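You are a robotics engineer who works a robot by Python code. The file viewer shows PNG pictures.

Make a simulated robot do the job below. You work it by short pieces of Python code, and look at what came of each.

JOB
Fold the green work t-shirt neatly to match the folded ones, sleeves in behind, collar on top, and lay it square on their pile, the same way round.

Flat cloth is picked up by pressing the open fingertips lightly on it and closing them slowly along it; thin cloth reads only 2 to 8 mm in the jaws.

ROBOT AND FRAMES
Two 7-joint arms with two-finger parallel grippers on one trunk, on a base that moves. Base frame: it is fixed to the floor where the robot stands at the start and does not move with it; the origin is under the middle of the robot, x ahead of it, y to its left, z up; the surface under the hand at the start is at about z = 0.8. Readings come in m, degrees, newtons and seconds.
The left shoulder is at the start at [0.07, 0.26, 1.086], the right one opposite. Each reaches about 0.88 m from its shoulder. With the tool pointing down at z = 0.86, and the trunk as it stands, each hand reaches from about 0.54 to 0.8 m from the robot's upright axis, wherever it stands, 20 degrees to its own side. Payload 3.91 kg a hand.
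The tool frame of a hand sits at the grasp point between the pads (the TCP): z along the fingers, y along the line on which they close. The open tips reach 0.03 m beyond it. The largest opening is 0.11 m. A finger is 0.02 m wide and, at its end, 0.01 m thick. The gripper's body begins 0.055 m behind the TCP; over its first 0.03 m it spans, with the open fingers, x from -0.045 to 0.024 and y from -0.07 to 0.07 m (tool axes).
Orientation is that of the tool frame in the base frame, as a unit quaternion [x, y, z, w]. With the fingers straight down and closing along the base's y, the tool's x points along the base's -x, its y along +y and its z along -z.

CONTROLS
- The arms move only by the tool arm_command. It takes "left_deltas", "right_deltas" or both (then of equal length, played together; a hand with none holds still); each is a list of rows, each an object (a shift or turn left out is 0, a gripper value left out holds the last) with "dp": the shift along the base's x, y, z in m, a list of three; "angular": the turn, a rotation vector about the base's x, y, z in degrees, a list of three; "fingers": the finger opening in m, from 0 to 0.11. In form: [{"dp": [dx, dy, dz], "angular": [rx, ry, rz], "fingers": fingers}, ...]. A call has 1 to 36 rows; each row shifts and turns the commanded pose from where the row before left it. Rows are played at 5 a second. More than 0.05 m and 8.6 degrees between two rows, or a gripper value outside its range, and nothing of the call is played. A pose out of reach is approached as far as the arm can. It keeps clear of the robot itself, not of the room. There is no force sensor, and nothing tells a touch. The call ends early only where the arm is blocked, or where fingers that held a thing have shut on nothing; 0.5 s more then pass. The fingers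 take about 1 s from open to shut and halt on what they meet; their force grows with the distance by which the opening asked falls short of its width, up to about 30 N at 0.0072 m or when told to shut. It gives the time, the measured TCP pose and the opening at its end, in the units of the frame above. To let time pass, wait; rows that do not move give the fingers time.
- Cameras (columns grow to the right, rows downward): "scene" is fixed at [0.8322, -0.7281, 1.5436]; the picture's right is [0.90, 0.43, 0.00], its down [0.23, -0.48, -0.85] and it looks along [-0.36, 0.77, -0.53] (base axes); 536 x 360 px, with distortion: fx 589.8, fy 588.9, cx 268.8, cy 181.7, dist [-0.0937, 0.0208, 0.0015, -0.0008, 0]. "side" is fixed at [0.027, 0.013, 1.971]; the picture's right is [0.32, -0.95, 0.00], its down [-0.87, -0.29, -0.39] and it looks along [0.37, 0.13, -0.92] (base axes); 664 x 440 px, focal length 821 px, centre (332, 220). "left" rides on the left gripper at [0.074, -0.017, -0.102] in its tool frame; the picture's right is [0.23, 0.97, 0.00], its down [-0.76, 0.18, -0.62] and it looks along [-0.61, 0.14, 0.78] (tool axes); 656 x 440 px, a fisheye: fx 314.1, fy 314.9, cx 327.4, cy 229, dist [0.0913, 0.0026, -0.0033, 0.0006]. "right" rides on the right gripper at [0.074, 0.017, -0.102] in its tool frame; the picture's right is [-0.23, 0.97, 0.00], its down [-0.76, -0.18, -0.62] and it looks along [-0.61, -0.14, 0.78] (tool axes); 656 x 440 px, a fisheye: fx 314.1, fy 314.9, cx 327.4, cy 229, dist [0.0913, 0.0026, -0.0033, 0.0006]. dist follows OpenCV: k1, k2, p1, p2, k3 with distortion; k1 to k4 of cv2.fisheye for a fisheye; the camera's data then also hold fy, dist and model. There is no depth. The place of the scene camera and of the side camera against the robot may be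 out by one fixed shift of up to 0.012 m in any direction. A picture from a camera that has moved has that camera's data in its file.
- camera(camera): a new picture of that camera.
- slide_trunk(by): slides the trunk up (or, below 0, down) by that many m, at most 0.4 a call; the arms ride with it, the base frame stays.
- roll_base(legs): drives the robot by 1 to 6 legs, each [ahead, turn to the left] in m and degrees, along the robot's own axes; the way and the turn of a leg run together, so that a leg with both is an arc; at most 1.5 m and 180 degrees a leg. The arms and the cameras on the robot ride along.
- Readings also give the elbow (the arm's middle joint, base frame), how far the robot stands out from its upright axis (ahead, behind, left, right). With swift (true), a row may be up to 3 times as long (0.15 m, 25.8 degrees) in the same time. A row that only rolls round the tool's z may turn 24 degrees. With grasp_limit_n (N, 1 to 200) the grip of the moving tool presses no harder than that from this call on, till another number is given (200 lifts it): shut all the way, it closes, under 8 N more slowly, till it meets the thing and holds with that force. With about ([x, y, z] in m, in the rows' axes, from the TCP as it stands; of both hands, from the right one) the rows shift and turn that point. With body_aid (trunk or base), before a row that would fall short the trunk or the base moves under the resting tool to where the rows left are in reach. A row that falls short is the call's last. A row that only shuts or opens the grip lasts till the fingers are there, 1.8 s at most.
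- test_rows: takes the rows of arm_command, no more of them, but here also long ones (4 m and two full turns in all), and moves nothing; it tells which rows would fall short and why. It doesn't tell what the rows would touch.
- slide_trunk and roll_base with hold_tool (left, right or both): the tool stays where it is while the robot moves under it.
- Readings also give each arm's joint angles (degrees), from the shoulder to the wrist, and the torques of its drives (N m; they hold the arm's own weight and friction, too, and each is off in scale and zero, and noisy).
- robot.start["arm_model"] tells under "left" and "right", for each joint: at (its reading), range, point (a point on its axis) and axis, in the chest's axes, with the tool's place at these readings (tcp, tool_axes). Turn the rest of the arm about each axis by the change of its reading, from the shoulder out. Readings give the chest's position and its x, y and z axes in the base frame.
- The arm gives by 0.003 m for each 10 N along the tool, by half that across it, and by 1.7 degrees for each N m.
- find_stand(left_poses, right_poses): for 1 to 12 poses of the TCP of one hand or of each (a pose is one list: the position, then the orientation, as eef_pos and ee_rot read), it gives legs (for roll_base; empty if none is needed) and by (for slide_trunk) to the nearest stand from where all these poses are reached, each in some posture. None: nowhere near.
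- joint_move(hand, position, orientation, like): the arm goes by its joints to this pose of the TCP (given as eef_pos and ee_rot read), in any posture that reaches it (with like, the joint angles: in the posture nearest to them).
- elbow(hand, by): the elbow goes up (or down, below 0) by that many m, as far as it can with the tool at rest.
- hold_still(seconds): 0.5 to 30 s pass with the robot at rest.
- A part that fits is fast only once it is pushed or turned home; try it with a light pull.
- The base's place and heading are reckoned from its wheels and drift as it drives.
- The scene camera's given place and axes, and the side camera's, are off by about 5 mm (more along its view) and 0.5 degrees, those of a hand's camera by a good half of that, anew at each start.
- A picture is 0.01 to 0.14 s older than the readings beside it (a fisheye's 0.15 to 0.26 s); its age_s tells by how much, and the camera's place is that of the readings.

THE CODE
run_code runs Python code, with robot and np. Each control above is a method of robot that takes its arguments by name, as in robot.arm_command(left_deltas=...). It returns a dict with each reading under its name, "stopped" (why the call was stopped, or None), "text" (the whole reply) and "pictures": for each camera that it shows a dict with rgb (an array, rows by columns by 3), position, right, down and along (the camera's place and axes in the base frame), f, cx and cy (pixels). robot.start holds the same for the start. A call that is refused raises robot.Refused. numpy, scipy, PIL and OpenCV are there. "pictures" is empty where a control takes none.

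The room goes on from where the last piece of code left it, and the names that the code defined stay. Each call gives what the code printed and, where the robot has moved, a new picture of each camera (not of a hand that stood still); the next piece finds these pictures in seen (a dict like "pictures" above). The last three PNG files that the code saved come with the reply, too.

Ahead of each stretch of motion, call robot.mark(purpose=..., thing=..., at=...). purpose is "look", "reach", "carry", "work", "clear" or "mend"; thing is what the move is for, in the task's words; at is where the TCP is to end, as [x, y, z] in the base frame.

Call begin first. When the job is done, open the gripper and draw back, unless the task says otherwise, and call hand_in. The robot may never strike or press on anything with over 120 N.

Request:
begin()

```text
The code runs in /workdir/runs/start0.
t: 0.0
left_eef_pos: [0.5653, 0.2857, 1.0979]
left_ee_rot: [-0.001, 1.0, 0.0, 0.0]
left_gripper_width: 0.11
left_joint angles: [139.6, 19.5, -135.6, 79.0, -77.2, 49.4, 135.9]
left_joint torques: [20.48, -2.65, 3.2, -5.0, 0.04, -0.04, -0.08]
left_elbow: [0.323, 0.366, 1.348]
right_eef_pos: [0.3693, -0.1142, 1.055]
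right_ee_rot: [0.0, 1.0, 0.0, 0.0]
right_gripper_width: 0.11
right_joint angles: [154.6, 13.7, -124.5, 126.4, -39.5, 41.8, -157.5]
right_joint torques: [10.37, 1.54, 1.96, -4.77, -0.05, 0.08, 0.16]
right_elbow: [0.246, -0.325, 1.416]
trunk travel left (down, up): [-0.596, 0.344]
robot x, y, heading: [-0.0012, -0.0006, 0.0]
stands out: [0.62, 0.28, 0.45, 0.4]
chest position: [0.0002, 0.0001, 1.0856]
chest axes: [[1.0, 0.0, -0.0001], [0.0, 1.0, -0.0001], [0.0001, 0.0001, 1.0]]
at 0 s; pictures: scene, right, left, side
```

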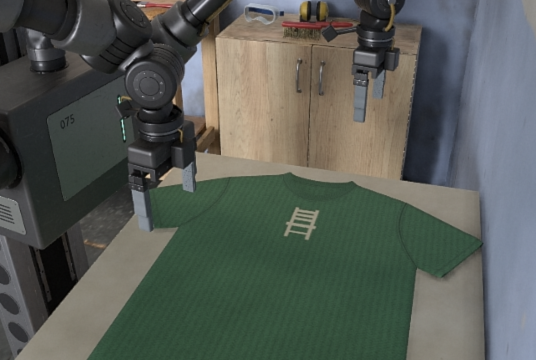

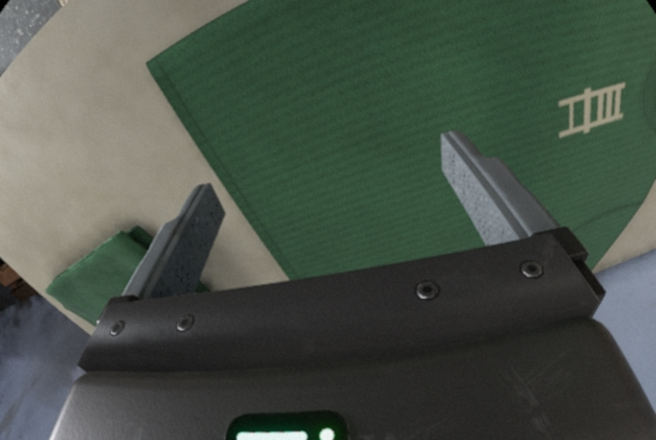

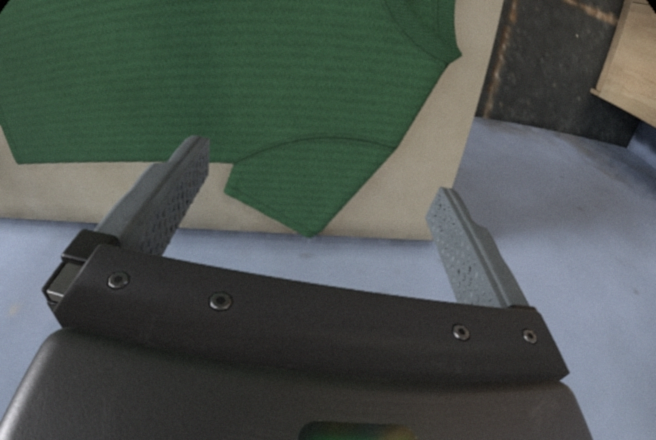

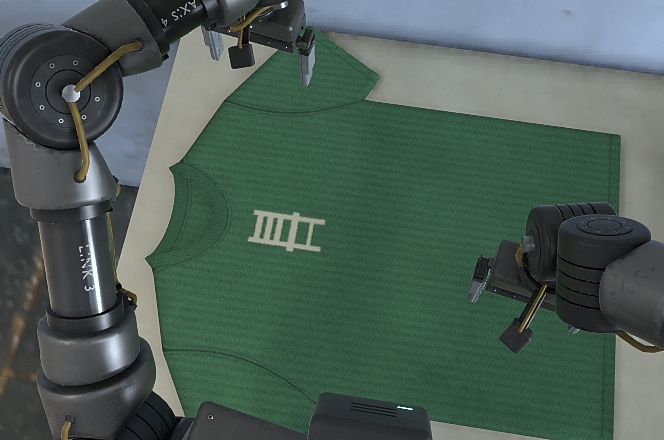

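```python
import cv2, numpy as np
from PIL import Image
S=robot.start
print(S.keys())
for k,v in S['pictures'].items():
    print(k,{a:(b if a!='rgb' else b.shape) for a,b in v.items()})
print(S['arm_model'])
print(S['text'])
```

```text
dict_keys(['stopped', 'text', 't', 'left_eef_pos', 'left_ee_rot', 'left_gripper_width', 'left_joint angles', 'left_joint torques', 'left_elbow', 'right_eef_pos', 'right_ee_rot', 'right_gripper_width', 'right_joint angles', 'right_joint torques', 'right_elbow', 'trunk travel left (down, up)', 'robot x, y, heading', 'stands out', 'chest position', 'chest axes', 'pictures', 'arm_model'])
scene {'position': array([ 0.8322, -0.7281,  1.5436]), 'right': array([0.904 , 0.4275, 0.    ]), 'down': array([ 0.2252, -0.4761, -0.8501]), 'along': array([-0.3634,  0.7685, -0.5266]), 'f': 589.8, 'cx': 268.8, 'cy': 181.7, 'fy': 588.9, 'dist': array([-0.0937,  0.0208,  0.0015, -0.0008,  0.    ]), 'model': 'radial', 'age_s': 0.049, 'rgb': (360, 536, 3)}
right {'position': array([ 0.2954, -0.0971,  1.1572]), 'right': array([ 2.275e-01,  9.738e-01, -7.000e-04]), 'down': array([ 0.761 , -0.1774,  0.6242]), 'along': array([ 0.6076, -0.1426, -0.7813]), 'f': 314.1, 'cx': 327.4, 'cy': 229.0, 'fy': 314.9, 'dist': array([ 0.0913,  0.0026, -0.0033,  0.0006]), 'model': 'fisheye', 'age_s': 0.177, 'rgb': (440, 656, 3)}
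left {'position': array([0.4916, 0.2695, 1.2006]), 'right': array([-0.2277,  0.9737, -0.0014]), 'down': array([0.7611, 0.1789, 0.6234]), 'along': array([ 0.6073,  0.1409, -0.7819]), 'f': 314.1, 'cx': 327.4, 'cy': 229.0, 'fy': 314.9, 'dist': array([ 0.0913,  0.0026, -0.0033,  0.0006]), 'model': 'fisheye', 'age_s': 0.226, 'rgb': (440, 656, 3)}
side {'position': array([0.027, 0.013, 1.971]), 'right': array([ 0.3201, -0.9474,  0.    ]), 'down': array([-0.871 , -0.2943, -0.3934]), 'along': array([ 0.3727,  0.1259, -0.9194]), 'f': 821.1, 'cx': 332.0, 'cy': 220.0, 'age_s': 0.033, 'rgb': (440, 664, 3)}
{'left': {'at': [139.58, 19.5, -135.64, 78.99, -77.25, 49.39, 135.92], 'range': [[-66.0, 170.0], [-23.0, 147.0], [-147.0, 147.0], [2.0, 144.0], [-84.0, 84.0], [-115.0, 115.0], [-172.0, 172.0]], 'point': [[0.0698, 0.1877, 0.0001], [0.0698, 0.2601, 0.0001], [0.1392, 0.298, 0.0816], [0.3226, 0.3659, 0.2629], [0.5227, 0.2446, 0.2531], [0.5649, 0.2856, 0.2026], [0.5649, 0.2856, 0.1476]], 'axis': [[0.0, -1.0, -0.0001], [-0.7615, 0.0, 0.6482], [-0.6111, -0.3337, -0.7178], [0.3777, 0.674, -0.6349], [-0.467, -0.4534, -0.7592], [-0.6965, 0.7176, -0.0002], [-0.0001, 0.0001, 1.0]], 'slides': [False, False, False, False, False, False, False], 'tcp': [0.5649, 0.2856, 0.0126], 'tool_axes': [[-1.0, -0.0011, -0.0001], [-0.0011, 1.0, -0.0001], [0.0001, -0.0001, -1.0]]}, 'right': {'at': [154.62, 13.69, -124.55, 126.43, -39.51, 41.78, -157.55], 'range': [[-66.0, 170.0], [-23.0, 147.0], [-147.0, 147.0], [2.0, 144.0], [-84.0, 84.0], [-115.0, 115.0], [-172.0, 172.0]], 'point': [[0.0698, -0.1879, 0.0001], [0.0698, -0.2602, 0.0001], [0.1171, -0.2871, 0.0997], [0.2459, -0.325, 0.3302], [0.3211, -0.1341, 0.2174], [0.3689, -0.1144, 0.1596], [0.3689, -0.1143, 0.1046]], 'axis': [[0.0, -1.0, -0.0001], [0.9035,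 0.0, -0.4285], [0.4164, -0.2367, 0.8778], [-0.6867, 0.551, 0.4743], [0.6889, 0.2847, 0.6666], [-0.382, 0.9242, 0.0001], [0.0004, 0.0002, -1.0]], 'slides': [False, False, False, False, False, False, False], 'tcp': [0.369, -0.1143, -0.0304], 'tool_axes': [[-1.0, -0.0001, -0.0004], [-0.0001, 1.0, 0.0002], [0.0004, 0.0002, -1.0]]}}
t: 0.0
left_eef_pos: [0.5653, 0.2857, 1.0979]
left_ee_rot: [-0.001, 1.0, 0.0, 0.0]
left_gripper_width: 0.11
left_joint angles: [139.6, 19.5, -135.6, 79.0, -77.2, 49.4, 135.9]
left_joint torques: [20.48, -2.65, 3.2, -5.0, 0.04, -0.04, -0.08]
left_elbow: [0.323, 0.366, 1.348]
right_eef_pos: [0.3693, -0.1142, 1.055]
right_ee_rot: [0.0, 1.0, 0.0, 0.0]
right_gripper_width: 0.11
right_joint angles: [154.6, 13.7, -124.5, 126.4, -39.5, 41.8, -157.5]
right_joint torques: [10.37, 1.54, 1.96, -4.77, -0.05, 0.08, 0.16]
right_elbow: [0.246, -0.325, 1.416]
trunk travel left (down, up): [-0.596, 0.344]
robot x, y, heading: [-0.0012, -0.0006, 0.0]
stands out: [0.62, 0.28, 0.45, 0.4]
chest position: [0.0002, 0.0001, 1.0856]
chest axes: [[1.0, 0.0, -0.0001], [0.0, 1.0, -0.0001], [0.0001, 0.0001, 1.0]]
at 0 s; pictures: none, as the robot has not moved
```

```python
def proj(c,P):
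    P=np.asarray(P,float); d=P-np.asarray(c['position'])
    x=d@c['right']; y=d@c['down']; z=d@c['along']
    fx=c['f']; fy=c.get('fy',fx); m=c.get('model')
    if m=='fisheye':
        r=np.hypot(x,y)+1e-12; th=np.arctan2(r,z); k=c['dist']
        td=th*(1+k[0]*th**2+k[1]*th**4+k[2]*th**6+k[3]*th**8)
        u=td*x/r; v=td*y/r; ok=th<1.5
    else:
        u=x/z; v=y/z; ok=z>0.02
        if 'dist' in c and c['dist'] is not None:
            k1,k2,p1,p2,k3=c['dist']; r2=u*u+v*v
            ok=ok&(r2<1.0)
            s=1+k1*r2+k2*r2**2+k3*r2**3
            u,v=u*s+2*p1*u*v+p2*(r2+2*u*u), v*s+p1*(r2+2*v*v)+2*p2*u*v
    U=fx*u+c['cx']; V=fy*v+c['cy']
    return np.stack([np.where(ok,U,-1e4),np.where(ok,V,-1e4)],-1)
def ray(c,uv):
    K=np.array([[c['f'],0,c['cx']],[0,c.get('fy',c['f']),c['cy']],[0,0,1]])
    p=np.array(uv,float).reshape(-1,1,2); m=c.get('model')
    if m=='fisheye': q=cv2.fisheye.undistortPoints(p,K,np.array(c['dist'],float))
    else: q=cv2.undistortPoints(p,K,np.array(c['dist'],float) if 'dist' in c else None)
    q=q.reshape(-1,2)
    d=q[:,:1]*c['right']+q[:,1:]*c['down']+c['along']
    return d/np.linalg.norm(d,axis=1,keepdims=True)
def unp(c,uv,z=0.8):
    d=ray(c,uv); o=np.asarray(c['position']); t=(z-o[2])/d[:,2]
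    return o+d*t[:,None]
def tri(obs):
    A=np.zeros((3,3)); b=np.zeros(3); L=[]
    for c,uv in obs:
        d=ray(c,[uv])[0]; o=np.asarray(c['position']); M=np.eye(3)-np.outer(d,d); A+=M; b+=M@o; L.append((M,o))
    p=np.linalg.solve(A,b); return p,[float(np.linalg.norm(M@(p-o))) for M,o in L]
def top(c,z=0.8,xr=(0.0,1.1),yr=(-1.0,0.7),s=700,grid=0.1):
    # image: up=+x, left=+y
    H=int((xr[1]-xr[0])*s); W=int((yr[1]-yr[0])*s)
    X=xr[1]-(np.arange(H)+.5)/s; Y=yr[1]-(np.arange(W)+.5)/s
    P=np.stack([np.repeat(X[:,None],W,1),np.repeat(Y[None],H,0),np.full((H,W),z)],-1)
    uv=proj(c,P).astype(np.float32)
    im=cv2.remap(np.ascontiguousarray(c['rgb']),uv[...,0],uv[...,1],cv2.INTER_CUBIC)
    if grid:
        ov=im.copy()
        for x in np.arange(np.ceil(xr[0]/grid-1e-6)*grid,xr[1],grid):
            r=int((xr[1]-x)*s); cv2.line(ov,(0,r),(W,r),(255,255,0),1); cv2.putText(im,'%.2f'%x,(2,r-2),0,0.4,(255,255,255),1);cv2.putText(ov,'%.2f'%x,(2,r-2),0,0.4,(255,255,255),1)
        for y in np.arange(np.ceil(yr[0]/grid-1e-6)*grid,yr[1],grid):
            q=int((yr[1]-y)*s); cv2.line(ov,(q,0),(q,H),(255,255,0),1); cv2.putText(im,'%.2f'%y,(q+2,12),0,0.4,(255,255,255),1);cv2.putText(ov,'%.2f'%y,(q+2,12),0,0.4,(255,255,255),1)
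        im=cv2.addWeighted(im,0.7,ov,0.3,0)
    return im
def save(im,n): Image.fromarray(im).save(n)
def zoom(c,box,k=4):
    x0,y0,x1,y1=box
    return cv2.resize(np.ascontiguousarray(c['rgb'][y0:y1,x0:x1]),None,fx=k,fy=k,interpolation=cv2.INTER_CUBIC)
P0=S['pictures']
save(top(P0['side']),'a.png'); save(top(P0['right']),'b.png'); save(top(P0['scene']),'c.png')
```

```text
at 0 s; pictures: a.png, b.png, c.png
```

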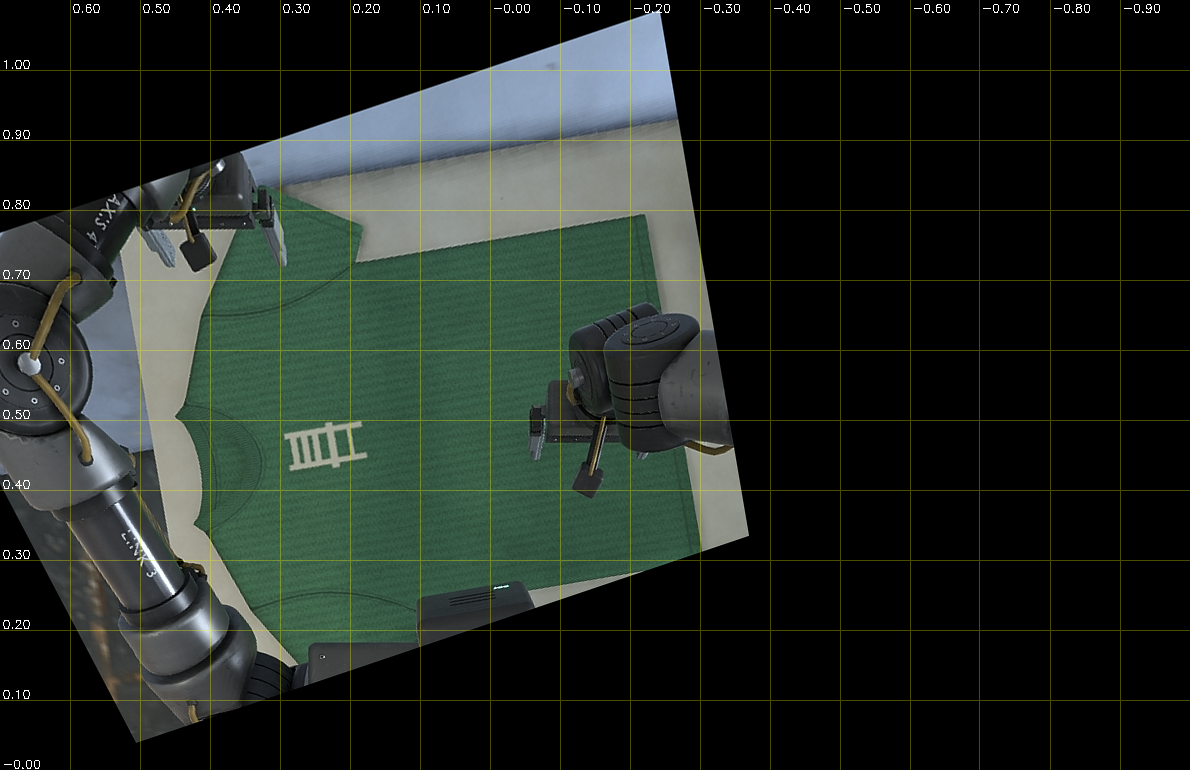

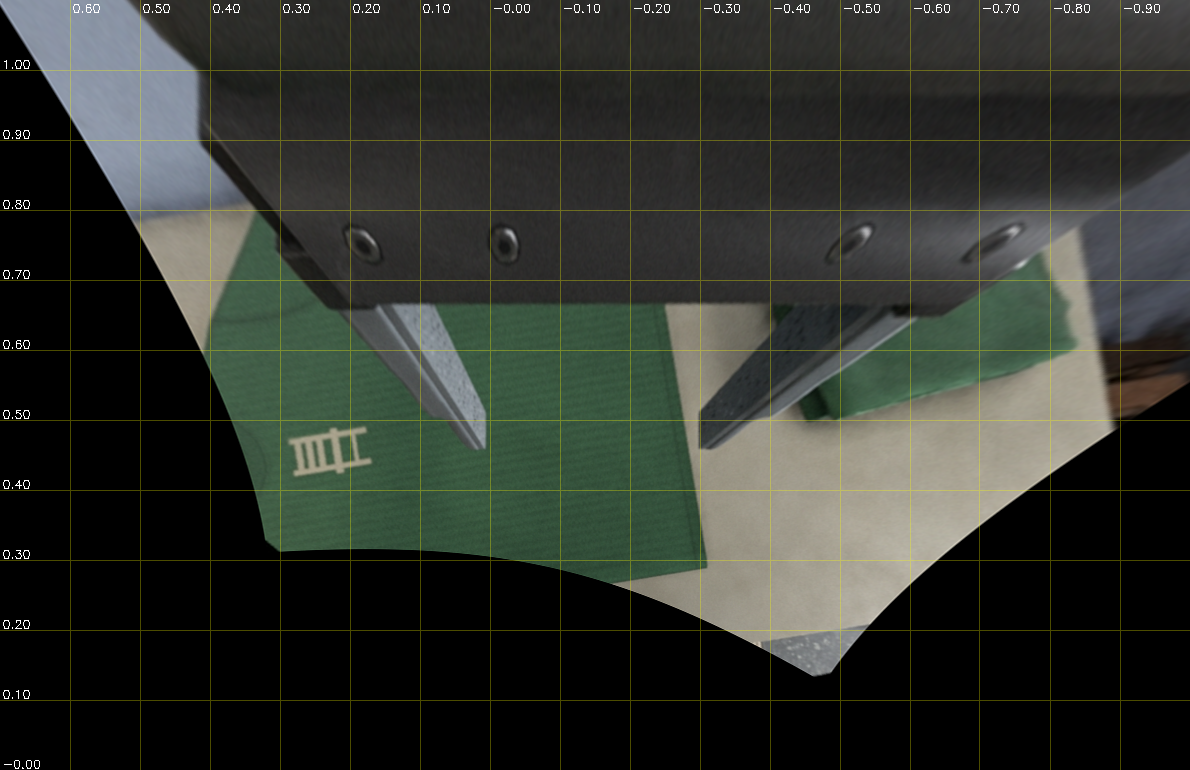

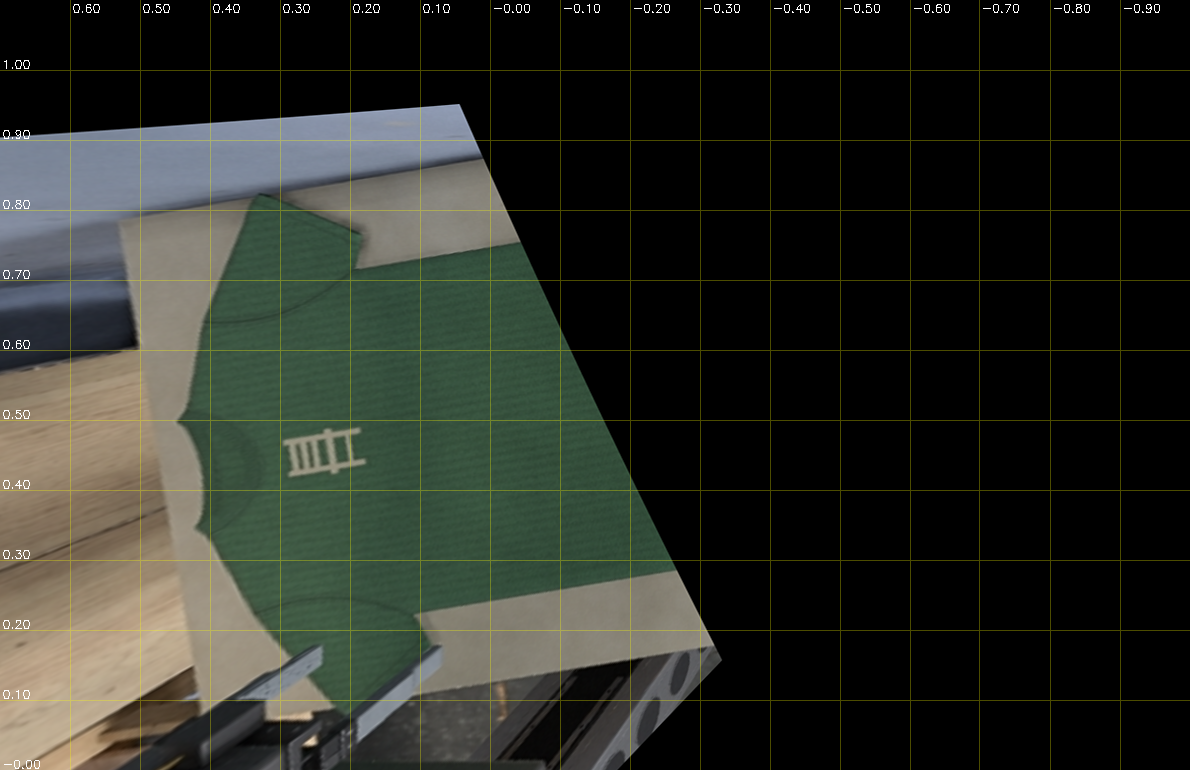

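```python
save(zoom(P0['side'],(130,140,340,290),5),'a.png')
save(zoom(P0['right'],(20,200,240,360),5),'b.png')
save(top(P0['left']),'c.png')
```

```text
at 0 s; pictures: a.png, b.png, c.png
```

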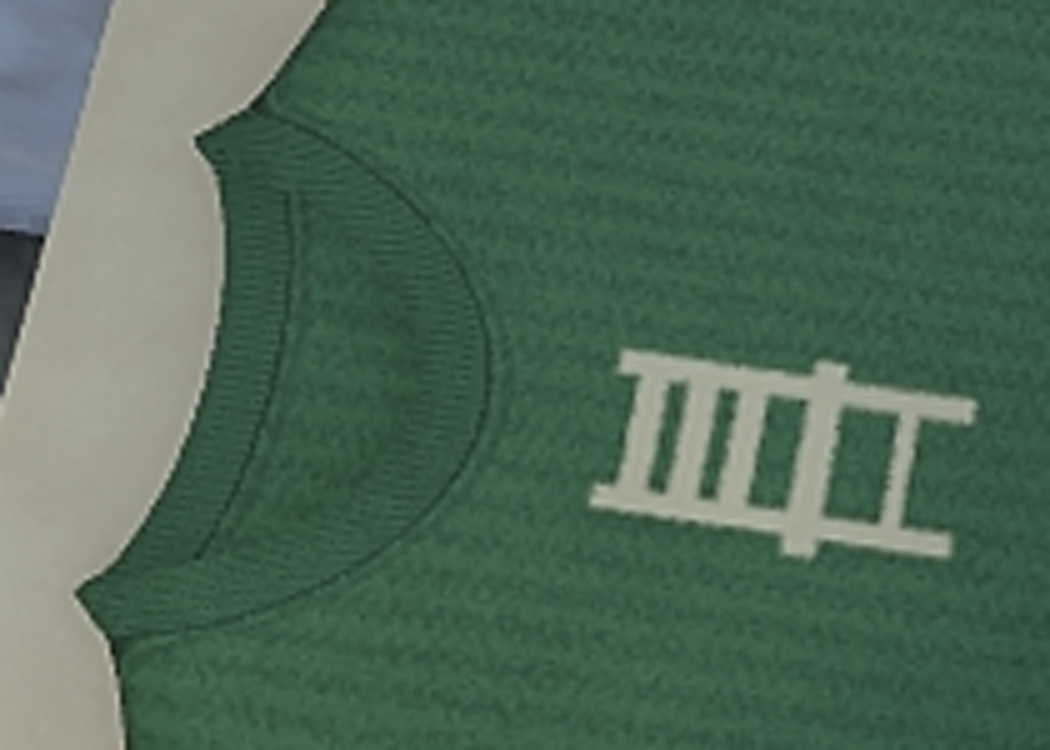

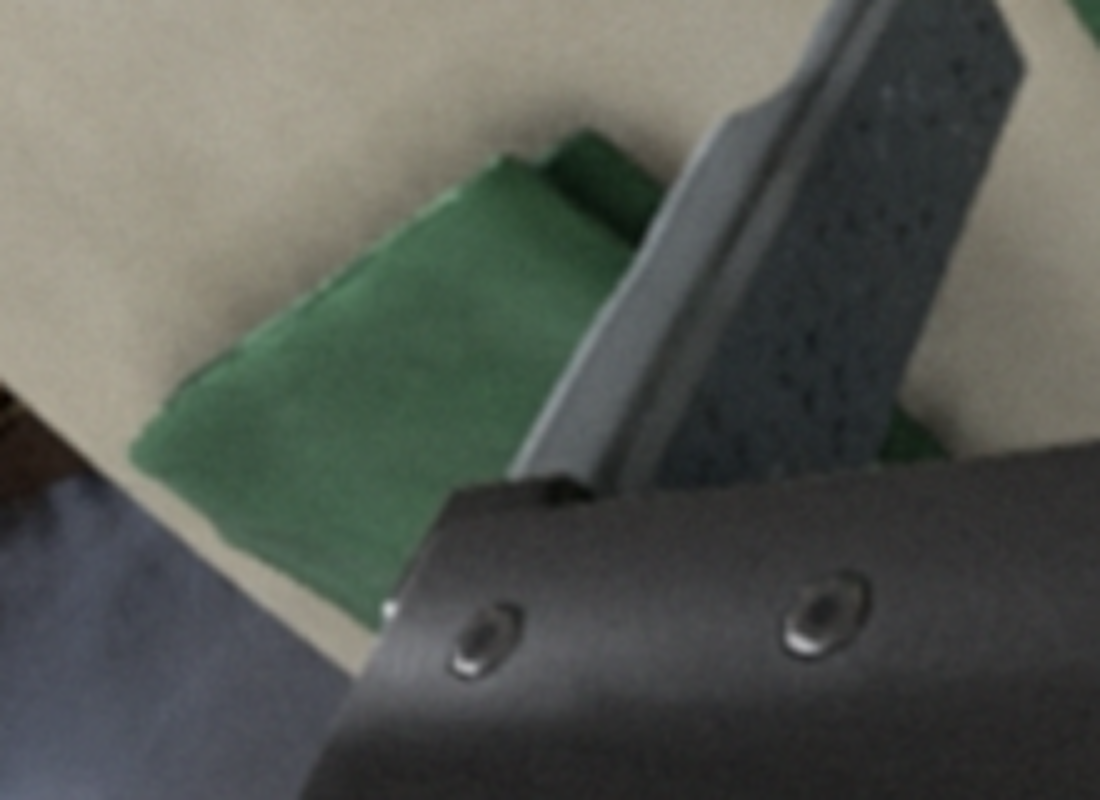

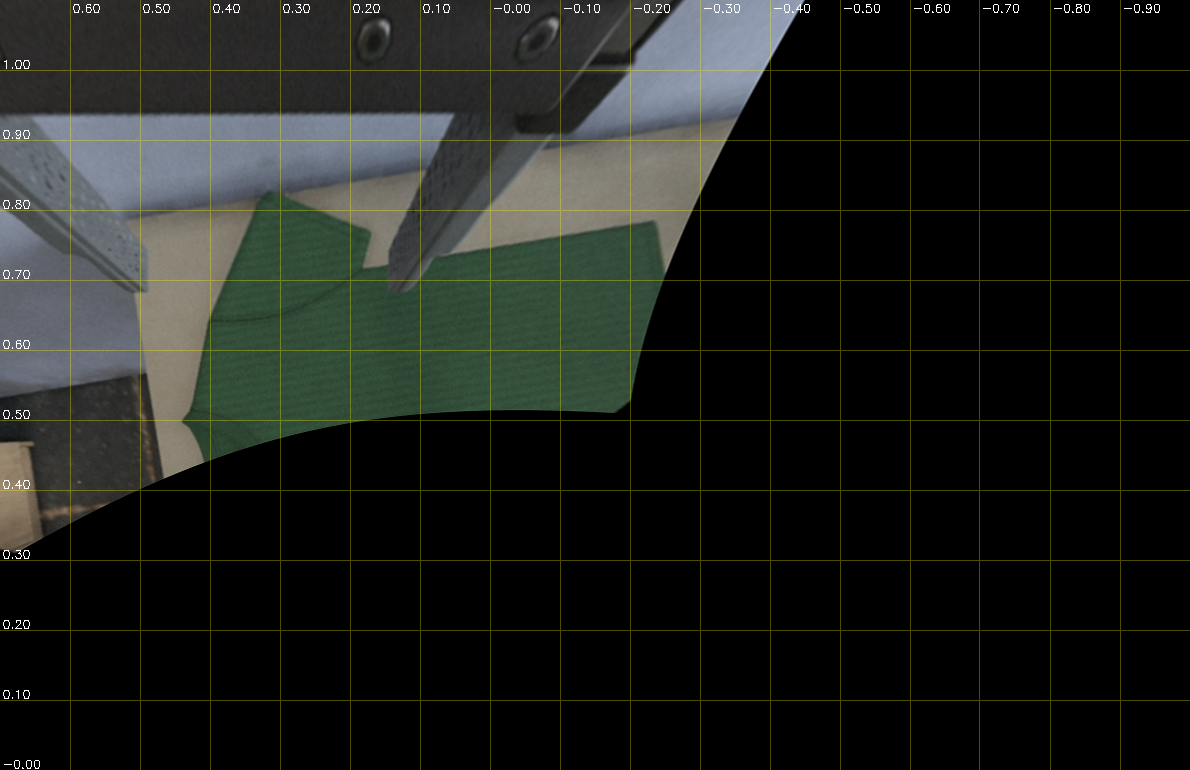

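```python
from scipy.spatial.transform import Rotation as R, Slerp
from scipy.interpolate import PchipInterpolator, CubicSpline
last=dict(S)
def upd(r):
    global last
    last=dict(last); last.update({k:v for k,v in r.items()}); return r
def pose(h): return np.array(last[h+'_eef_pos'],float), R.from_quat(last[h+'_ee_rot'])
DOWN=R.from_quat([0,1,0,0])
def ori(yaw=0,pitch=0,roll=0):
    # yaw about z; pitch>0 : fingers lean forward (+x of the yawed frame)
    return R.from_euler('z',yaw,degrees=True)*R.from_euler('y',-pitch,degrees=True)*R.from_euler('x',roll,degrees=True)*DOWN
def rows_from(Ps,Rs,Fs=None):
    rows=[]
    for i in range(1,len(Ps)):
        row={'dp':[float(v) for v in Ps[i]-Ps[i-1]],'angular':[float(v) for v in (Rs[i]*Rs[i-1].inv()).as_rotvec(degrees=True)]}
        if Fs is not None and Fs[i] is not None: row['fingers']=float(Fs[i])
        rows.append(row)
    return rows
def ease(n):
    t=np.linspace(0,1,n+1); return 0.5*t+0.5*(t*t*(3-2*t))
def line(h,p,r,n,f=None):
    p0,r0=pose(h); s=ease(n); sl=Slerp([0,1],R.concatenate([r0,r]))
    return rows_from([p0+(np.array(p)-p0)*t for t in s],[sl(t) for t in s],None if f is None else [f]*(n+1))
def show(r):
    for k in ['stopped','t','left_eef_pos','left_ee_rot','left_gripper_width','left_joint angles','right_eef_pos','right_ee_rot','right_gripper_width','right_joint angles','robot x, y, heading','chest position']:
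        if k in r: print(k,r[k])
# table height and shirt landmarks
lm={'neckL_far':[('side',(169.5,167.5)),('scene',(290,172.5)),('left',(461,55))],
    'armpit_far':[('side',(366,99.5)),('scene',(417,267)),('left',(234,163))],
    'hem_far':[('side',(620,135)),('left',(17,163))]}
for k,o in lm.items(): print(k,tri([(P0[c],uv) for c,uv in o]))
rows=line('right',[0.53,-0.53,1.13],ori(9.5),12)
print(robot.test_rows(right_deltas=rows)['text'])
```

```text
neckL_far (array([0.448037  , 0.38551689, 0.87682971]), [0.03744039830130439, 0.08527701590941109, 0.052777109973334145])
armpit_far (array([0.71645824, 0.18622591, 0.80726433]), [0.004231305902698237, 0.0008424399800961861, 0.004621112988109541])
hem_far (array([ 0.77806672, -0.21824074,  0.81492783]), [0.0047312460431931345, 0.0047312460431929776])
right hand would fall short: row 3, 4, 5, 6, 7, 8, 9, 10, 11, 12 (row 3: joint 3, 7 at its end (1 is at the shoulder); short by 0.012 m and 0.0 degrees; another posture of the arm reaches the last pose; with body_aid the robot looks for a place from which the rows are in reach)
at 0 s; pictures: scene, side
```

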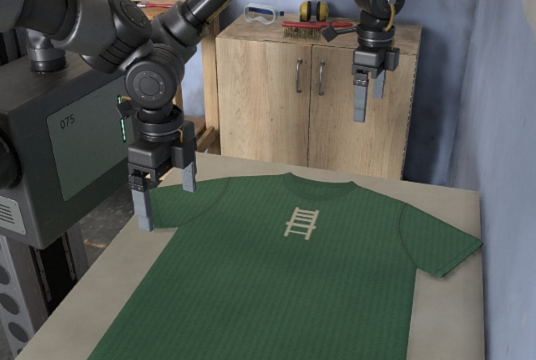

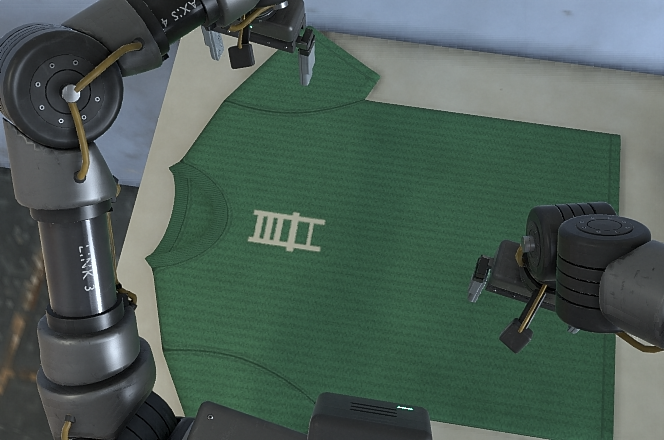

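```python
from scipy.optimize import least_squares
AM=S['arm_model']
def rot(a,th):
    a=np.asarray(a,float); a=a/np.linalg.norm(a); K=np.array([[0,-a[2],a[1]],[a[2],0,-a[0]],[-a[1],a[0],0]])
    return np.eye(3)+np.sin(th)*K+(1-np.cos(th))*K@K
def fk(h,q,full=False):
    m=AM[h]; Rm=np.eye(3); t=np.zeros(3); pts=[]; axs=[]
    for i in range(7):
        p=np.array(m['point'][i]); a=np.array(m['axis'][i])
        pts.append(Rm@p+t); axs.append(Rm@a)
        Ri=rot(a,np.radians(q[i]-m['at'][i])); t=t+Rm@(p-Ri@p); Rm=Rm@Ri
    P=Rm@np.array(m['tcp'])+t; O=Rm@np.array(m['tool_axes']).T
    return (P,O,np.array(pts),np.array(axs)) if full else (P,O)
def ik(h,p,r,q0,w=1e-3,marg=2):
    lim=np.array(AM[h]['range']); lo=lim[:,0]+marg; hi=lim[:,1]-marg; Rt=r.as_matrix(); q0=np.clip(np.array(q0,float),lo+1e-3,hi-1e-3)
    def f(q):
        P,O=fk(h,q); return np.r_[(P-p),0.3*R.from_matrix(O@Rt.T).as_rotvec(),w*np.radians(q-q0)]
    def J(q):
        P,O,pts,axs=fk(h,q,True); k=np.pi/180
        return np.vstack([np.cross(axs,P-pts).T*k,0.3*axs.T*k,w*k*np.eye(7)])
    s=least_squares(f,q0,J,bounds=(lo,hi),max_nfev=60,x_scale=50)
    return s.x,np.linalg.norm(s.fun[:6])
rng=np.random.default_rng(0)
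def sols(h,p,r,n=15):
    lim=np.array(AM[h]['range']); out=[]
    for i in range(n):
        q,e=ik(h,p,r,rng.uniform(lim[:,0],lim[:,1]),w=1e-4)
        if e<1e-3: out.append(q)
    return out
import time
np.set_printoptions(precision=3,suppress=True,linewidth=160)
t0=time.time()
ch=np.array([0,0,1.0856])
for h,p in [('right',[0.53,-0.53,1.13]),('right',[0.67,-0.24,0.83]),('right',[0.41,-0.28,0.83]),('left',[0.56,0.42,0.83]),('left',[0.3,0.37,0.83])]:
    print(h,p)
    for q in sols(h,np.array(p)-ch,ori(0),12): print('  ',q.round(0),fk(h,q,True)[2][3]+ch)
print(time.time()-t0)
for h in ['left','right']:
    P,O,pts,axs=fk(h,np.zeros(7),True); print(h,P,O,pts,axs,sep='\n')
```

```text
right [0.53, -0.53, 1.13]
   [ 144.   13.  132.   68.   58.   68. -170.] [ 0.302 -0.369  1.365]
right [0.67, -0.24, 0.83]
   [  98.  -16.  113.   48.   79.   20. -121.] [ 0.439 -0.18   1.123]
   [ 106.   10. -139.   59.  -56.   36.  143.] [ 0.437 -0.307  1.169]
   [ 107.  -14.  140.   59.   56.   36. -139.] [ 0.433 -0.189  1.169]
right [0.41, -0.28, 0.83]
left [0.56, 0.42, 0.83]
   [ 100.   47. -106.   83.  -82.    8.  126.] [0.347 0.517 1.125]
   [-62. 142.  34.  89. -53.  22. 137.] [0.353 0.481 1.209]
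   [ 100.   47. -106.   83.  -82.    8.  126.] [0.347 0.517 1.125]
   [ 107.   45. -121.   85.  -73.   14.  129.] [0.347 0.509 1.156]
   [-60. 144.  28.  90. -47.  24. 140.] [0.355 0.471 1.221]
   [ 100.   47. -106.   83.  -82.    8.  126.] [0.347 0.517 1.125]
left [0.3, 0.37, 0.83]
0.7666690349578857
left
[ 0.07   0.26  -0.878]
[[-1. -0.  0.]
 [-0.  1.  0.]
 [-0.  0. -1.]]
[[ 0.07   0.188  0.   ]
 [ 0.07   0.26   0.   ]
 [ 0.07   0.26  -0.113]
 [ 0.101  0.26  -0.378]
 [ 0.07   0.26  -0.61 ]
 [ 0.07   0.26  -0.688]
 [ 0.07   0.26  -0.743]]
[[ 0. -1. -0.]
 [ 1.  0.  0.]
 [-0. -0.  1.]
 [ 0. -1. -0.]
 [ 1. -0.  0.]
 [ 0. -1. -0.]
 [-0. -0.  1.]]
right
[ 0.07  -0.26  -0.878]
[[-1.  0. -0.]
 [ 0.  1.  0.]
 [ 0.  0. -1.]]
[[ 0.07  -0.188  0.   ]
 [ 0.07  -0.26   0.   ]
 [ 0.07  -0.26  -0.113]
 [ 0.101 -0.26  -0.378]
 [ 0.07  -0.26  -0.61 ]
 [ 0.07  -0.26  -0.688]
 [ 0.07  -0.26  -0.743]]
[[ 0. -1. -0.]
 [-1. -0. -0.]
 [ 0.  0. -1.]
 [ 0. -1. -0.]
 [-1.  0.  0.]
 [-0. -1. -0.]
 [-0.  0. -1.]]
at 0 s; pictures: none, as the robot has not moved
```

```python
for p in ([0.60,-0.44,1.12],[0.62,-0.44,1.15]):
    rows=line('right',p,ori(-80.5),13)
    print(p,robot.test_rows(right_deltas=rows)['text'])
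def campose(h,p,r):
    c=dict(P0[h]); p0=np.array(S[h+'_eef_pos']); r0=R.from_quat(S[h+'_ee_rot']); d=r*r0.inv()
    c['position']=np.array(p)+d.apply(c['position']-p0)
    for k in ['right','down','along']: c[k]=d.apply(c[k])
    return c
c=campose('right',[0.60,-0.44,1.12],ori(-80.5))
print(proj(c,[[0.50,-0.45,0.85],[0.56,-0.78,0.85],[0.83,-0.73,0.85],[0.77,-0.40,0.85]]))
c=campose('right',[0.62,-0.44,1.15],ori(-80.5))
print(proj(c,[[0.50,-0.45,0.85],[0.56,-0.78,0.85],[0.83,-0.73,0.85],[0.77,-0.40,0.85]]))
```

```text
[0.6, -0.44, 1.12] right hand would fall short: row 11, 12, 13 (row 11: joint 3, 7 at its end (1 is at the shoulder); short by 0.022 m and 4.0 degrees; another posture of the arm reaches the last pose; with body_aid the robot looks for a place from which the rows are in reach)
[0.62, -0.44, 1.15] right hand would fall short: row 9, 10, 11, 12, 13 (row 9: joint 3, 7 at its end (1 is at the shoulder); short by 0.011 m and 2.0 degrees; the last pose is in reach with the trunk moved by 0.05 m; with body_aid the robot looks for a place from which the rows are in reach)
[[243.949  93.16 ]
 [317.304 282.323]
 [472.388 253.426]
 [474.841  41.383]]
[[234.33   89.01 ]
 [306.889 270.527]
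 [456.299 242.577]
 [449.68   37.646]]
at 0 s; pictures: scene, side
```

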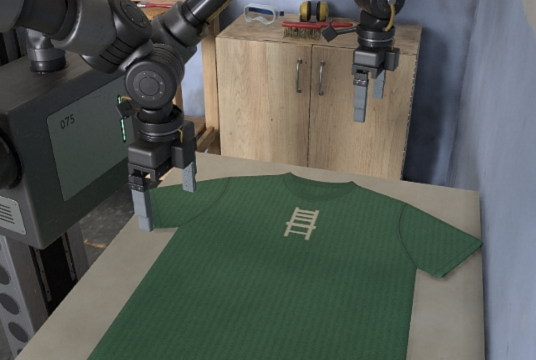

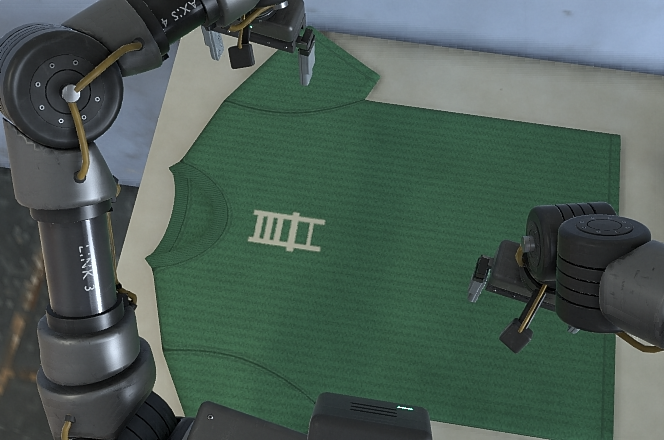

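```python
def orv(yaw,lean_f=0,lean_l=0):
    # yaw about z, then fingers lean toward +x (lean_f) and toward +y (lean_l) in base axes
    return R.from_euler('y',-lean_f,degrees=True)*R.from_euler('x',lean_l,degrees=True)*R.from_euler('z',yaw,degrees=True)*DOWN
qup=np.array([110,30,-130,80,-60,30,45.]); qdn=np.array([20,15,0,80,0,-80,-90.])
t0=time.time()
for name,q0 in (('up',qup),('down',qdn)):
  for sz in (0.95,1.086,1.2,1.3,1.42):
    for lf in (0,25,50):
        s=''
        for x in np.arange(0.2,0.96,0.05):
            q,e=ik('left',np.array([x,0.33,0.83-sz]),orv(-90,lf),q0,w=1e-4,marg=3)
            s+='#' if e<1e-3 else '.'
        print(name,sz,lf,s)
print('x from 0.2 step .05',time.time()-t0)
```

```text
up 0.95 0 ....######......
up 0.95 25 .....########...
up 0.95 50 .......#######..
up 1.086 0 ....#######.....
up 1.086 25 .....########...
up 1.086 50 ......########..
up 1.2 0 ..########......
up 1.2 25 ....########....
up 1.2 50 ....##########..
up 1.3 0 ##########......
up 1.3 25 ############....
up 1.3 50 ...##########...
up 1.42 0 #########.......
up 1.42 25 ##########......
up 1.42 50 ..#########.....
down 0.95 0 ...........#....
down 0.95 25 ...........##...
down 0.95 50 ........#######.
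down 1.086 0 ...........#....
down 1.086 25 .........####...
down 1.086 50 ......########..
down 1.2 0 .........##.....
down 1.2 25 ....#########...
down 1.2 50 ....##########..
down 1.3 0 ##....####......
down 1.3 25 ##.#########....
down 1.3 50 #############...
down 1.42 0 #########.......
down 1.42 25 ##########......
down 1.42 50 ###########.....
x from 0.2 step .05 9.144994974136353
at 0 s; pictures: none, as the robot has not moved
```

```python
TH=9.7
eV=np.array([np.cos(np.radians(TH)),np.sin(np.radians(TH)),0]); eU=np.array([-eV[1],eV[0],0]); eZ=np.array([0,0,1.])
def W(v,u,z): return v*eV+u*eU+z*eZ
def T(p): p=np.asarray(p); return np.stack([p@eV,p@eU,p[...,2]],-1)
def ort(yaw,lean_v=0,lean_u=0): return R.from_euler('z',TH,degrees=True)*orv(yaw,lean_v,lean_u)
def follow(h,path,q0,chest,head=0,verbose=True,n=6):
    q=np.array(q0,float); Rb=R.from_euler('z',head,degrees=True).inv(); out=[]
    for i,(p,r) in enumerate(path):
        if i==0: steps=[(p,r)]
        else:
            sl=Slerp([0,1],R.concatenate([path[i-1][1],r])); steps=[(path[i-1][0]+(p-path[i-1][0])*t,sl(t)) for t in np.linspace(0,1,n+1)[1:]]
        em=0
        for pp,rr in steps:
            q,e=ik(h,Rb.apply(pp-chest),Rb*rr,q,w=2e-3,marg=3); em=max(em,e)
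        out.append((q.copy(),em))
        if verbose: print('  ',T(p),q.round(0),'err %.4f'%em,'elbow',fk(h,q,True)[2][3])
    return out
for sz in (1.25,1.30):
  for h,u,yaw,q0 in (('left',0.31,-90,[110,30,-130,80,-60,30,45.]),('right',-0.335,90,[110,30,-130,80,-60,30,45.])):
    print(sz,h)
    path=[(W(0.5,u,1.1),ort(yaw)),(W(0.355,u,0.83),ort(yaw)),(W(0.42,u,1.0),ort(yaw)),(W(0.6,u,1.11),ort(yaw)),(W(0.42,u,0.93),ort(yaw,20)),(W(0.30,u,0.83),ort(yaw,30)),(W(0.3,u,0.92),ort(yaw,20)),
          (W(0.56,u,0.83),ort(yaw)),(W(0.48,u,1.0),ort(yaw)),(W(0.31,u,1.09),ort(yaw)),(W(0.56,u,0.83),ort(yaw,-20))]
    follow(h,path,q0,np.array([0,0,sz]))
```

```text
1.25 left
   [0.5  0.31 1.1 ] [ 134.   52. -131.  119.  -75.   20.   70.] err 0.0000 elbow [0.262 0.546 0.16 ]
   [0.355 0.31  0.83 ] [  91.   56. -139.  132.  -50.  -29.   75.] err 0.0000 elbow [ 0.299  0.562 -0.017]
   [0.42 0.31 1.  ] [ 124.   58. -135.  137.  -68.    2.   82.] err 0.0000 elbow [0.263 0.57  0.105]
   [0.6  0.31 1.11] [ 128.   42. -134.   93.  -73.   27.   54.] err 0.0000 elbow [0.316 0.496 0.168]
   [0.42 0.31 0.93] [ 112.   58. -144.  141.  -54.  -38.   80.] err 0.0107 elbow [0.278 0.573 0.056]
   [0.3  0.31 0.83] [-44.  45.  -9. 141.   0. -65. -36.] err 0.0290 elbow [-0.095  0.526 -0.215]
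   [0.3  0.31 0.92] [  95.   77. -144.  141.  -35.  -47.   48.] err 0.0875 elbow [ 0.175  0.625 -0.016]
   [0.56 0.31 0.83] [  96.   43. -138.   94.  -46.    2.   59.] err 0.0469 elbow [0.363 0.502 0.008]
   [0.48 0.31 1.  ] [ 124.   53. -137.  124.  -64.    6.   73.] err 0.0000 elbow [0.284 0.551 0.116]
   [0.31 0.31 1.09] [ 152.   60. -144.  141.  -71.   27.   80.] err 0.0788 elbow [0.188 0.579 0.168]
   [0.56 0.31 0.83] [  94.   32. -144.   74.  -52.   32.   53.] err 0.0363 elbow [ 0.403  0.442 -0.005]
1.25 right
   [ 0.5   -0.335  1.1  ] [ 123.   26. -125.   98.  -68.   26.   58.] err 0.0000 elbow [ 0.374 -0.406  0.175]
   [ 0.355 -0.335  0.83 ] [  92.   34. -133.  118.  -51.  -16.   67.] err 0.0000 elbow [ 0.396 -0.454 -0.007]
   [ 0.42  -0.335  1.   ] [ 115.   34. -126.  118.  -62.    8.   70.] err 0.0000 elbow [ 0.376 -0.45   0.121]
   [ 0.6   -0.335  1.11 ] [ 118.   11. -134.   66.  -66.   41.   42.] err 0.0000 elbow [ 0.41  -0.313  0.159]
   [ 0.42  -0.335  0.93 ] [ 106.   37. -132.  127.  -50.  -27.   71.] err 0.0000 elbow [ 0.379 -0.47   0.067]
   [ 0.3   -0.335  0.83 ] [  69.   56. -124.  136.  -19.  -67.   28.] err 0.0001 elbow [ 0.279 -0.561 -0.1  ]
   [ 0.3   -0.335  0.92 ] [ 105.   39. -144.  141.  -43.  -41.   74.] err 0.0288 elbow [ 0.37  -0.486  0.055]
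   [ 0.56  -0.335  0.83 ] [  93.   13. -141.   70.  -43.   18.   54.] err 0.0000 elbow [ 0.443 -0.329 -0.003]
   [ 0.48  -0.335  1.   ] [ 117.   25. -136.  104.  -52.   16.   65.] err 0.0000 elbow [ 0.392 -0.402  0.142]
   [ 0.31  -0.335  1.09 ] [ 144.   33. -144.  141.  -46.   16.   83.] err 0.0039 elbow [ 0.282 -0.451  0.251]
   [ 0.56  -0.335  0.83 ] [  81.   -2. -144.   28.  -71.   49.   25.] err 0.0114 elbow [ 0.439 -0.23  -0.083]
1.3 left
   [0.5  0.31 1.1 ] [ 128.   53. -132.  120.  -70.   14.   71.] err 0.0000 elbow [0.277 0.549 0.135]
   [0.355 0.31  0.83 ] [  83.   54. -140.  125.  -42.  -32.   69.] err 0.0000 elbow [ 0.306  0.553 -0.051]
   [0.42 0.31 1.  ] [ 116.   57. -137.  134.  -63.   -7.   79.] err 0.0000 elbow [0.281 0.566 0.077]
   [0.6  0.31 1.11] [ 123.   43. -134.   95.  -68.   22.   56.] err 0.0000 elbow [0.326 0.502 0.141]
   [0.42 0.31 0.93] [  99.   59. -140.  138.  -50.  -45.   75.] err 0.0000 elbow [0.284 0.574 0.01 ]
   [0.3  0.31 0.83] [  4.  62. -94. 136.  73. -60. -58.] err 0.0004 elbow [ 0.083  0.578 -0.206]
   [0.3  0.31 0.92] [  79.   72. -144.  141.  -15.  -60.   37.] err 0.0499 elbow [ 0.199  0.614 -0.05 ]
   [0.56 0.31 0.83] [  89.   41. -137.   87.  -42.    1.   57.] err 0.0135 elbow [ 0.37   0.491 -0.03 ]
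   [0.48 0.31 1.  ] [ 115.   53. -137.  121.  -60.   -0.   72.] err 0.0000 elbow [0.3   0.55  0.084]
   [0.31 0.31 1.09] [ 139.   62. -144.  141.  -67.   14.   80.] err 0.0788 elbow [0.217 0.585 0.129]
   [0.56 0.31 0.83] [  86.   29. -144.   66.  -49.   33.   52.] err 0.0297 elbow [ 0.407  0.428 -0.047]
1.3 right
   [ 0.5   -0.335  1.1  ] [ 118.   27. -126.   99.  -64.   21.   59.] err 0.0000 elbow [ 0.388 -0.408  0.145]
   [ 0.355 -0.335  0.83 ] [  86.   32. -134.  111.  -46.  -18.   63.] err 0.0000 elbow [ 0.399 -0.444 -0.045]
   [ 0.42  -0.335  1.   ] [ 109.   33. -128.  115.  -58.    3.   68.] err 0.0000 elbow [ 0.39  -0.445  0.087]
   [ 0.6   -0.335  1.11 ] [ 114.   13. -133.   67.  -63.   35.   45.] err 0.0000 elbow [ 0.421 -0.322  0.131]
   [ 0.42  -0.335  0.93 ] [  99.   36. -134.  122.  -45.  -32.   66.] err 0.0000 elbow [ 0.387 -0.467  0.026]
   [ 0.3   -0.335  0.83 ] [  64.   53. -134.  128.   11.  -63.    6.] err 0.0001 elbow [ 0.282 -0.548 -0.127]
   [ 0.3   -0.335  0.92 ] [  96.   38. -144.  141.  -43.  -52.   74.] err 0.0001 elbow [ 0.38  -0.479  0.007]
   [ 0.56  -0.335  0.83 ] [  86.   12. -139.   62.  -42.   17.   50.] err 0.0000 elbow [ 0.442 -0.319 -0.05 ]
   [ 0.48  -0.335  1.   ] [ 110.   26. -134.  102.  -52.   11.   63.] err 0.0000 elbow [ 0.407 -0.403  0.1  ]
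   [ 0.31  -0.335  1.09 ] [ 134.   33. -144.  141.  -47.    6.   83.] err 0.0046 elbow [ 0.321 -0.45   0.212]
   [ 0.56  -0.335  0.83 ] [  76.   -2. -144.   25.  -65.   47.   27.] err 0.0220 elbow [ 0.43  -0.229 -0.115]
at 0 s; pictures: none, as the robot has not moved
```

```python
robot.mark(purpose="reach",thing="green work t-shirt",at=[0.369,-0.114,1.175])
r=upd(robot.slide_trunk(by=0.12)); show(r)
for p,yaw in (([0.58,-0.44,1.18],-90),([0.60,-0.46,1.16],-95),([0.58,-0.46,1.2],-85)):
    rows=line('right',p,ori(yaw),15)
    print(p,yaw,robot.test_rows(right_deltas=rows)['text'])
    c=campose('right',p,ori(yaw))
    print(proj(c,[[0.50,-0.45,0.85],[0.56,-0.78,0.85],[0.83,-0.73,0.85],[0.77,-0.40,0.85]]).round(0).tolist())
```

```text
stopped None
t 2.1
left_eef_pos [0.5657, 0.2855, 1.2169]
left_ee_rot [-0.001, 1.0, 0.0, -0.001]
left_gripper_width 0.11
left_joint angles [139.5, 19.5, -135.6, 79.0, -77.2, 49.4, 136.0]
right_eef_pos [0.3697, -0.1142, 1.1742]
right_ee_rot [0.0, 1.0, 0.0, -0.001]
right_gripper_width 0.11
right_joint angles [154.7, 13.6, -124.7, 126.5, -39.3, 41.8, -157.5]
robot x, y, heading [-0.0012, -0.0006, 0.0]
chest position [0.0007, 0.0002, 1.2052]
[0.58, -0.44, 1.18] -90 every row is in reach
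[[272.0, 90.0], [358.0, 256.0], [499.0, 210.0], [466.0, 12.0]]
[0.6, -0.46, 1.16] -95 every row is in reach
[[252.0, 89.0], [362.0, 256.0], [508.0, 197.0], [450.0, -14.0]]
[0.58, -0.46, 1.2] -85 right hand would fall short: row 15 (row 15: joint 3, 5 at its end (1 is at the shoulder); short by 0.01 m and 2.0 degrees; another posture of the arm reaches the last pose; with body_aid the robot looks for a place from which the rows are in reach)
[[269.0, 68.0], [341.0, 243.0], [482.0, 206.0], [463.0, 9.0]]
at 2 s; pictures: scene, right, left, side
```

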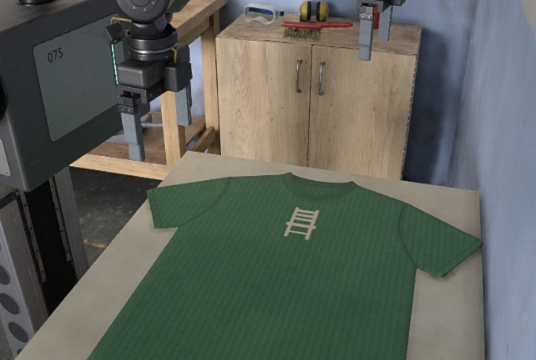

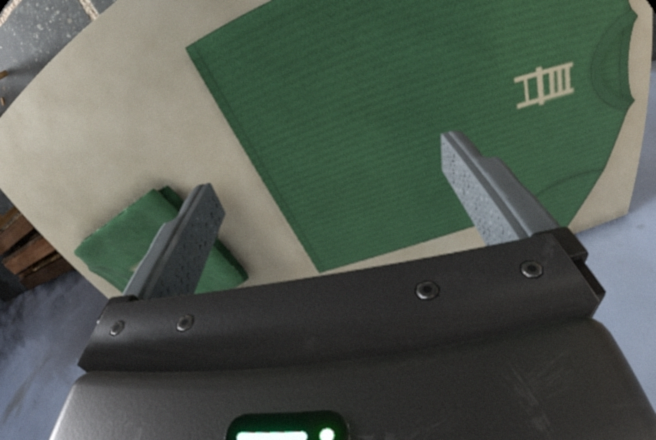

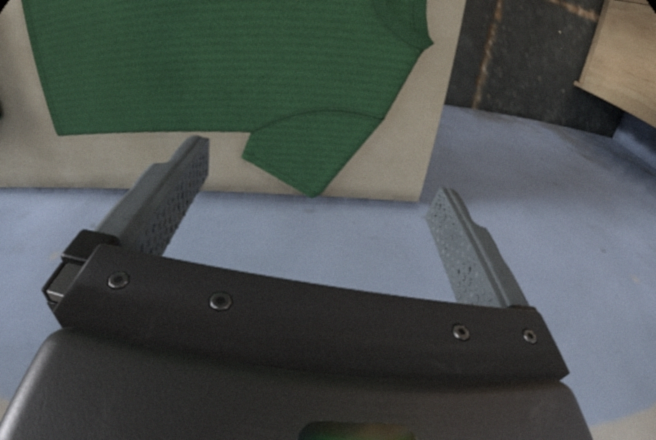

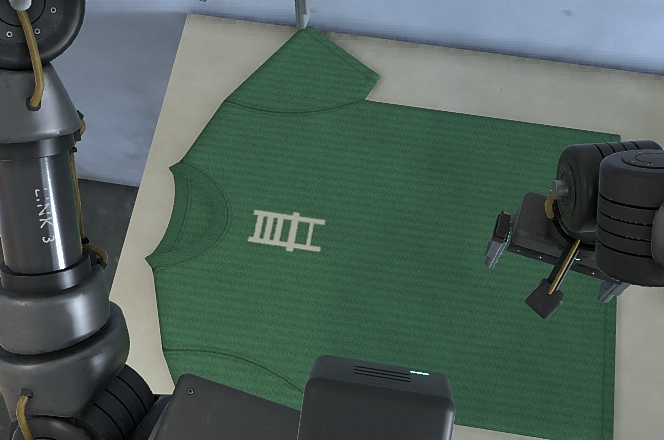

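```python
P1=dict(seen)
best=None
for p,yaw in (([0.65,-0.44,1.15],-85),([0.64,-0.43,1.15],-88),([0.63,-0.43,1.15],-90),([0.58,-0.44,1.18],-90)):
    rows=line('right',p,ori(yaw),14)
    tx=robot.test_rows(right_deltas=rows)['text']
    c=campose('right',p,ori(yaw))
    print(p,yaw,tx,proj(c,[[0.50,-0.45,0.85],[0.56,-0.78,0.85],[0.83,-0.73,0.85],[0.77,-0.40,0.85]]).round(0).tolist())
    if 'every row is in reach' in tx: best=(p,yaw,rows); break
robot.mark(purpose="look",thing="pile of folded t-shirts",at=best[0])
r=upd(robot.arm_command(right_deltas=best[2])); show(r)
```

```text
[0.65, -0.44, 1.15] -85 right hand would fall short: row 13, 14 (row 13: joint 3, 7 at its end (1 is at the shoulder); short by 0.01 m and 2.0 degrees; another posture of the arm reaches the last pose; with body_aid the robot looks for a place from which the rows are in reach) [[215.0, 101.0], [306.0, 273.0], [454.0, 236.0], [423.0, 29.0]]
[0.64, -0.43, 1.15] -88 right hand would fall short: row 14 (row 14: joint 3, 5, 7 at its end (1 is at the shoulder); short by 0.008 m and 2.0 degrees; another posture of the arm reaches the last pose; with body_aid the robot looks for a place from which the rows are in reach) [[227.0, 111.0], [322.0, 276.0], [468.0, 235.0], [430.0, 31.0]]
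[0.63, -0.43, 1.15] -90 every row is in reach [[235.0, 112.0], [334.0, 276.0], [479.0, 230.0], [437.0, 27.0]]
stopped None
t 5.5
left_eef_pos [0.5645, 0.2852, 1.2182]
left_ee_rot [-0.001, 1.0, 0.0, 0.0]
left_gripper_width 0.11
left_joint angles [139.5, 19.5, -135.6, 79.1, -77.2, 49.3, 136.0]
right_eef_pos [0.6286, -0.4304, 1.1509]
right_ee_rot [0.707, 0.707, -0.001, 0.002]
right_gripper_width 0.11
right_joint angles [124.3, 21.6, -147.0, 48.6, -81.9, 50.7, -165.8]
robot x, y, heading [-0.0012, -0.0006, 0.0]
chest position [-0.0006, -0.0002, 1.2058]
at 5 s; pictures: scene, right, side
```

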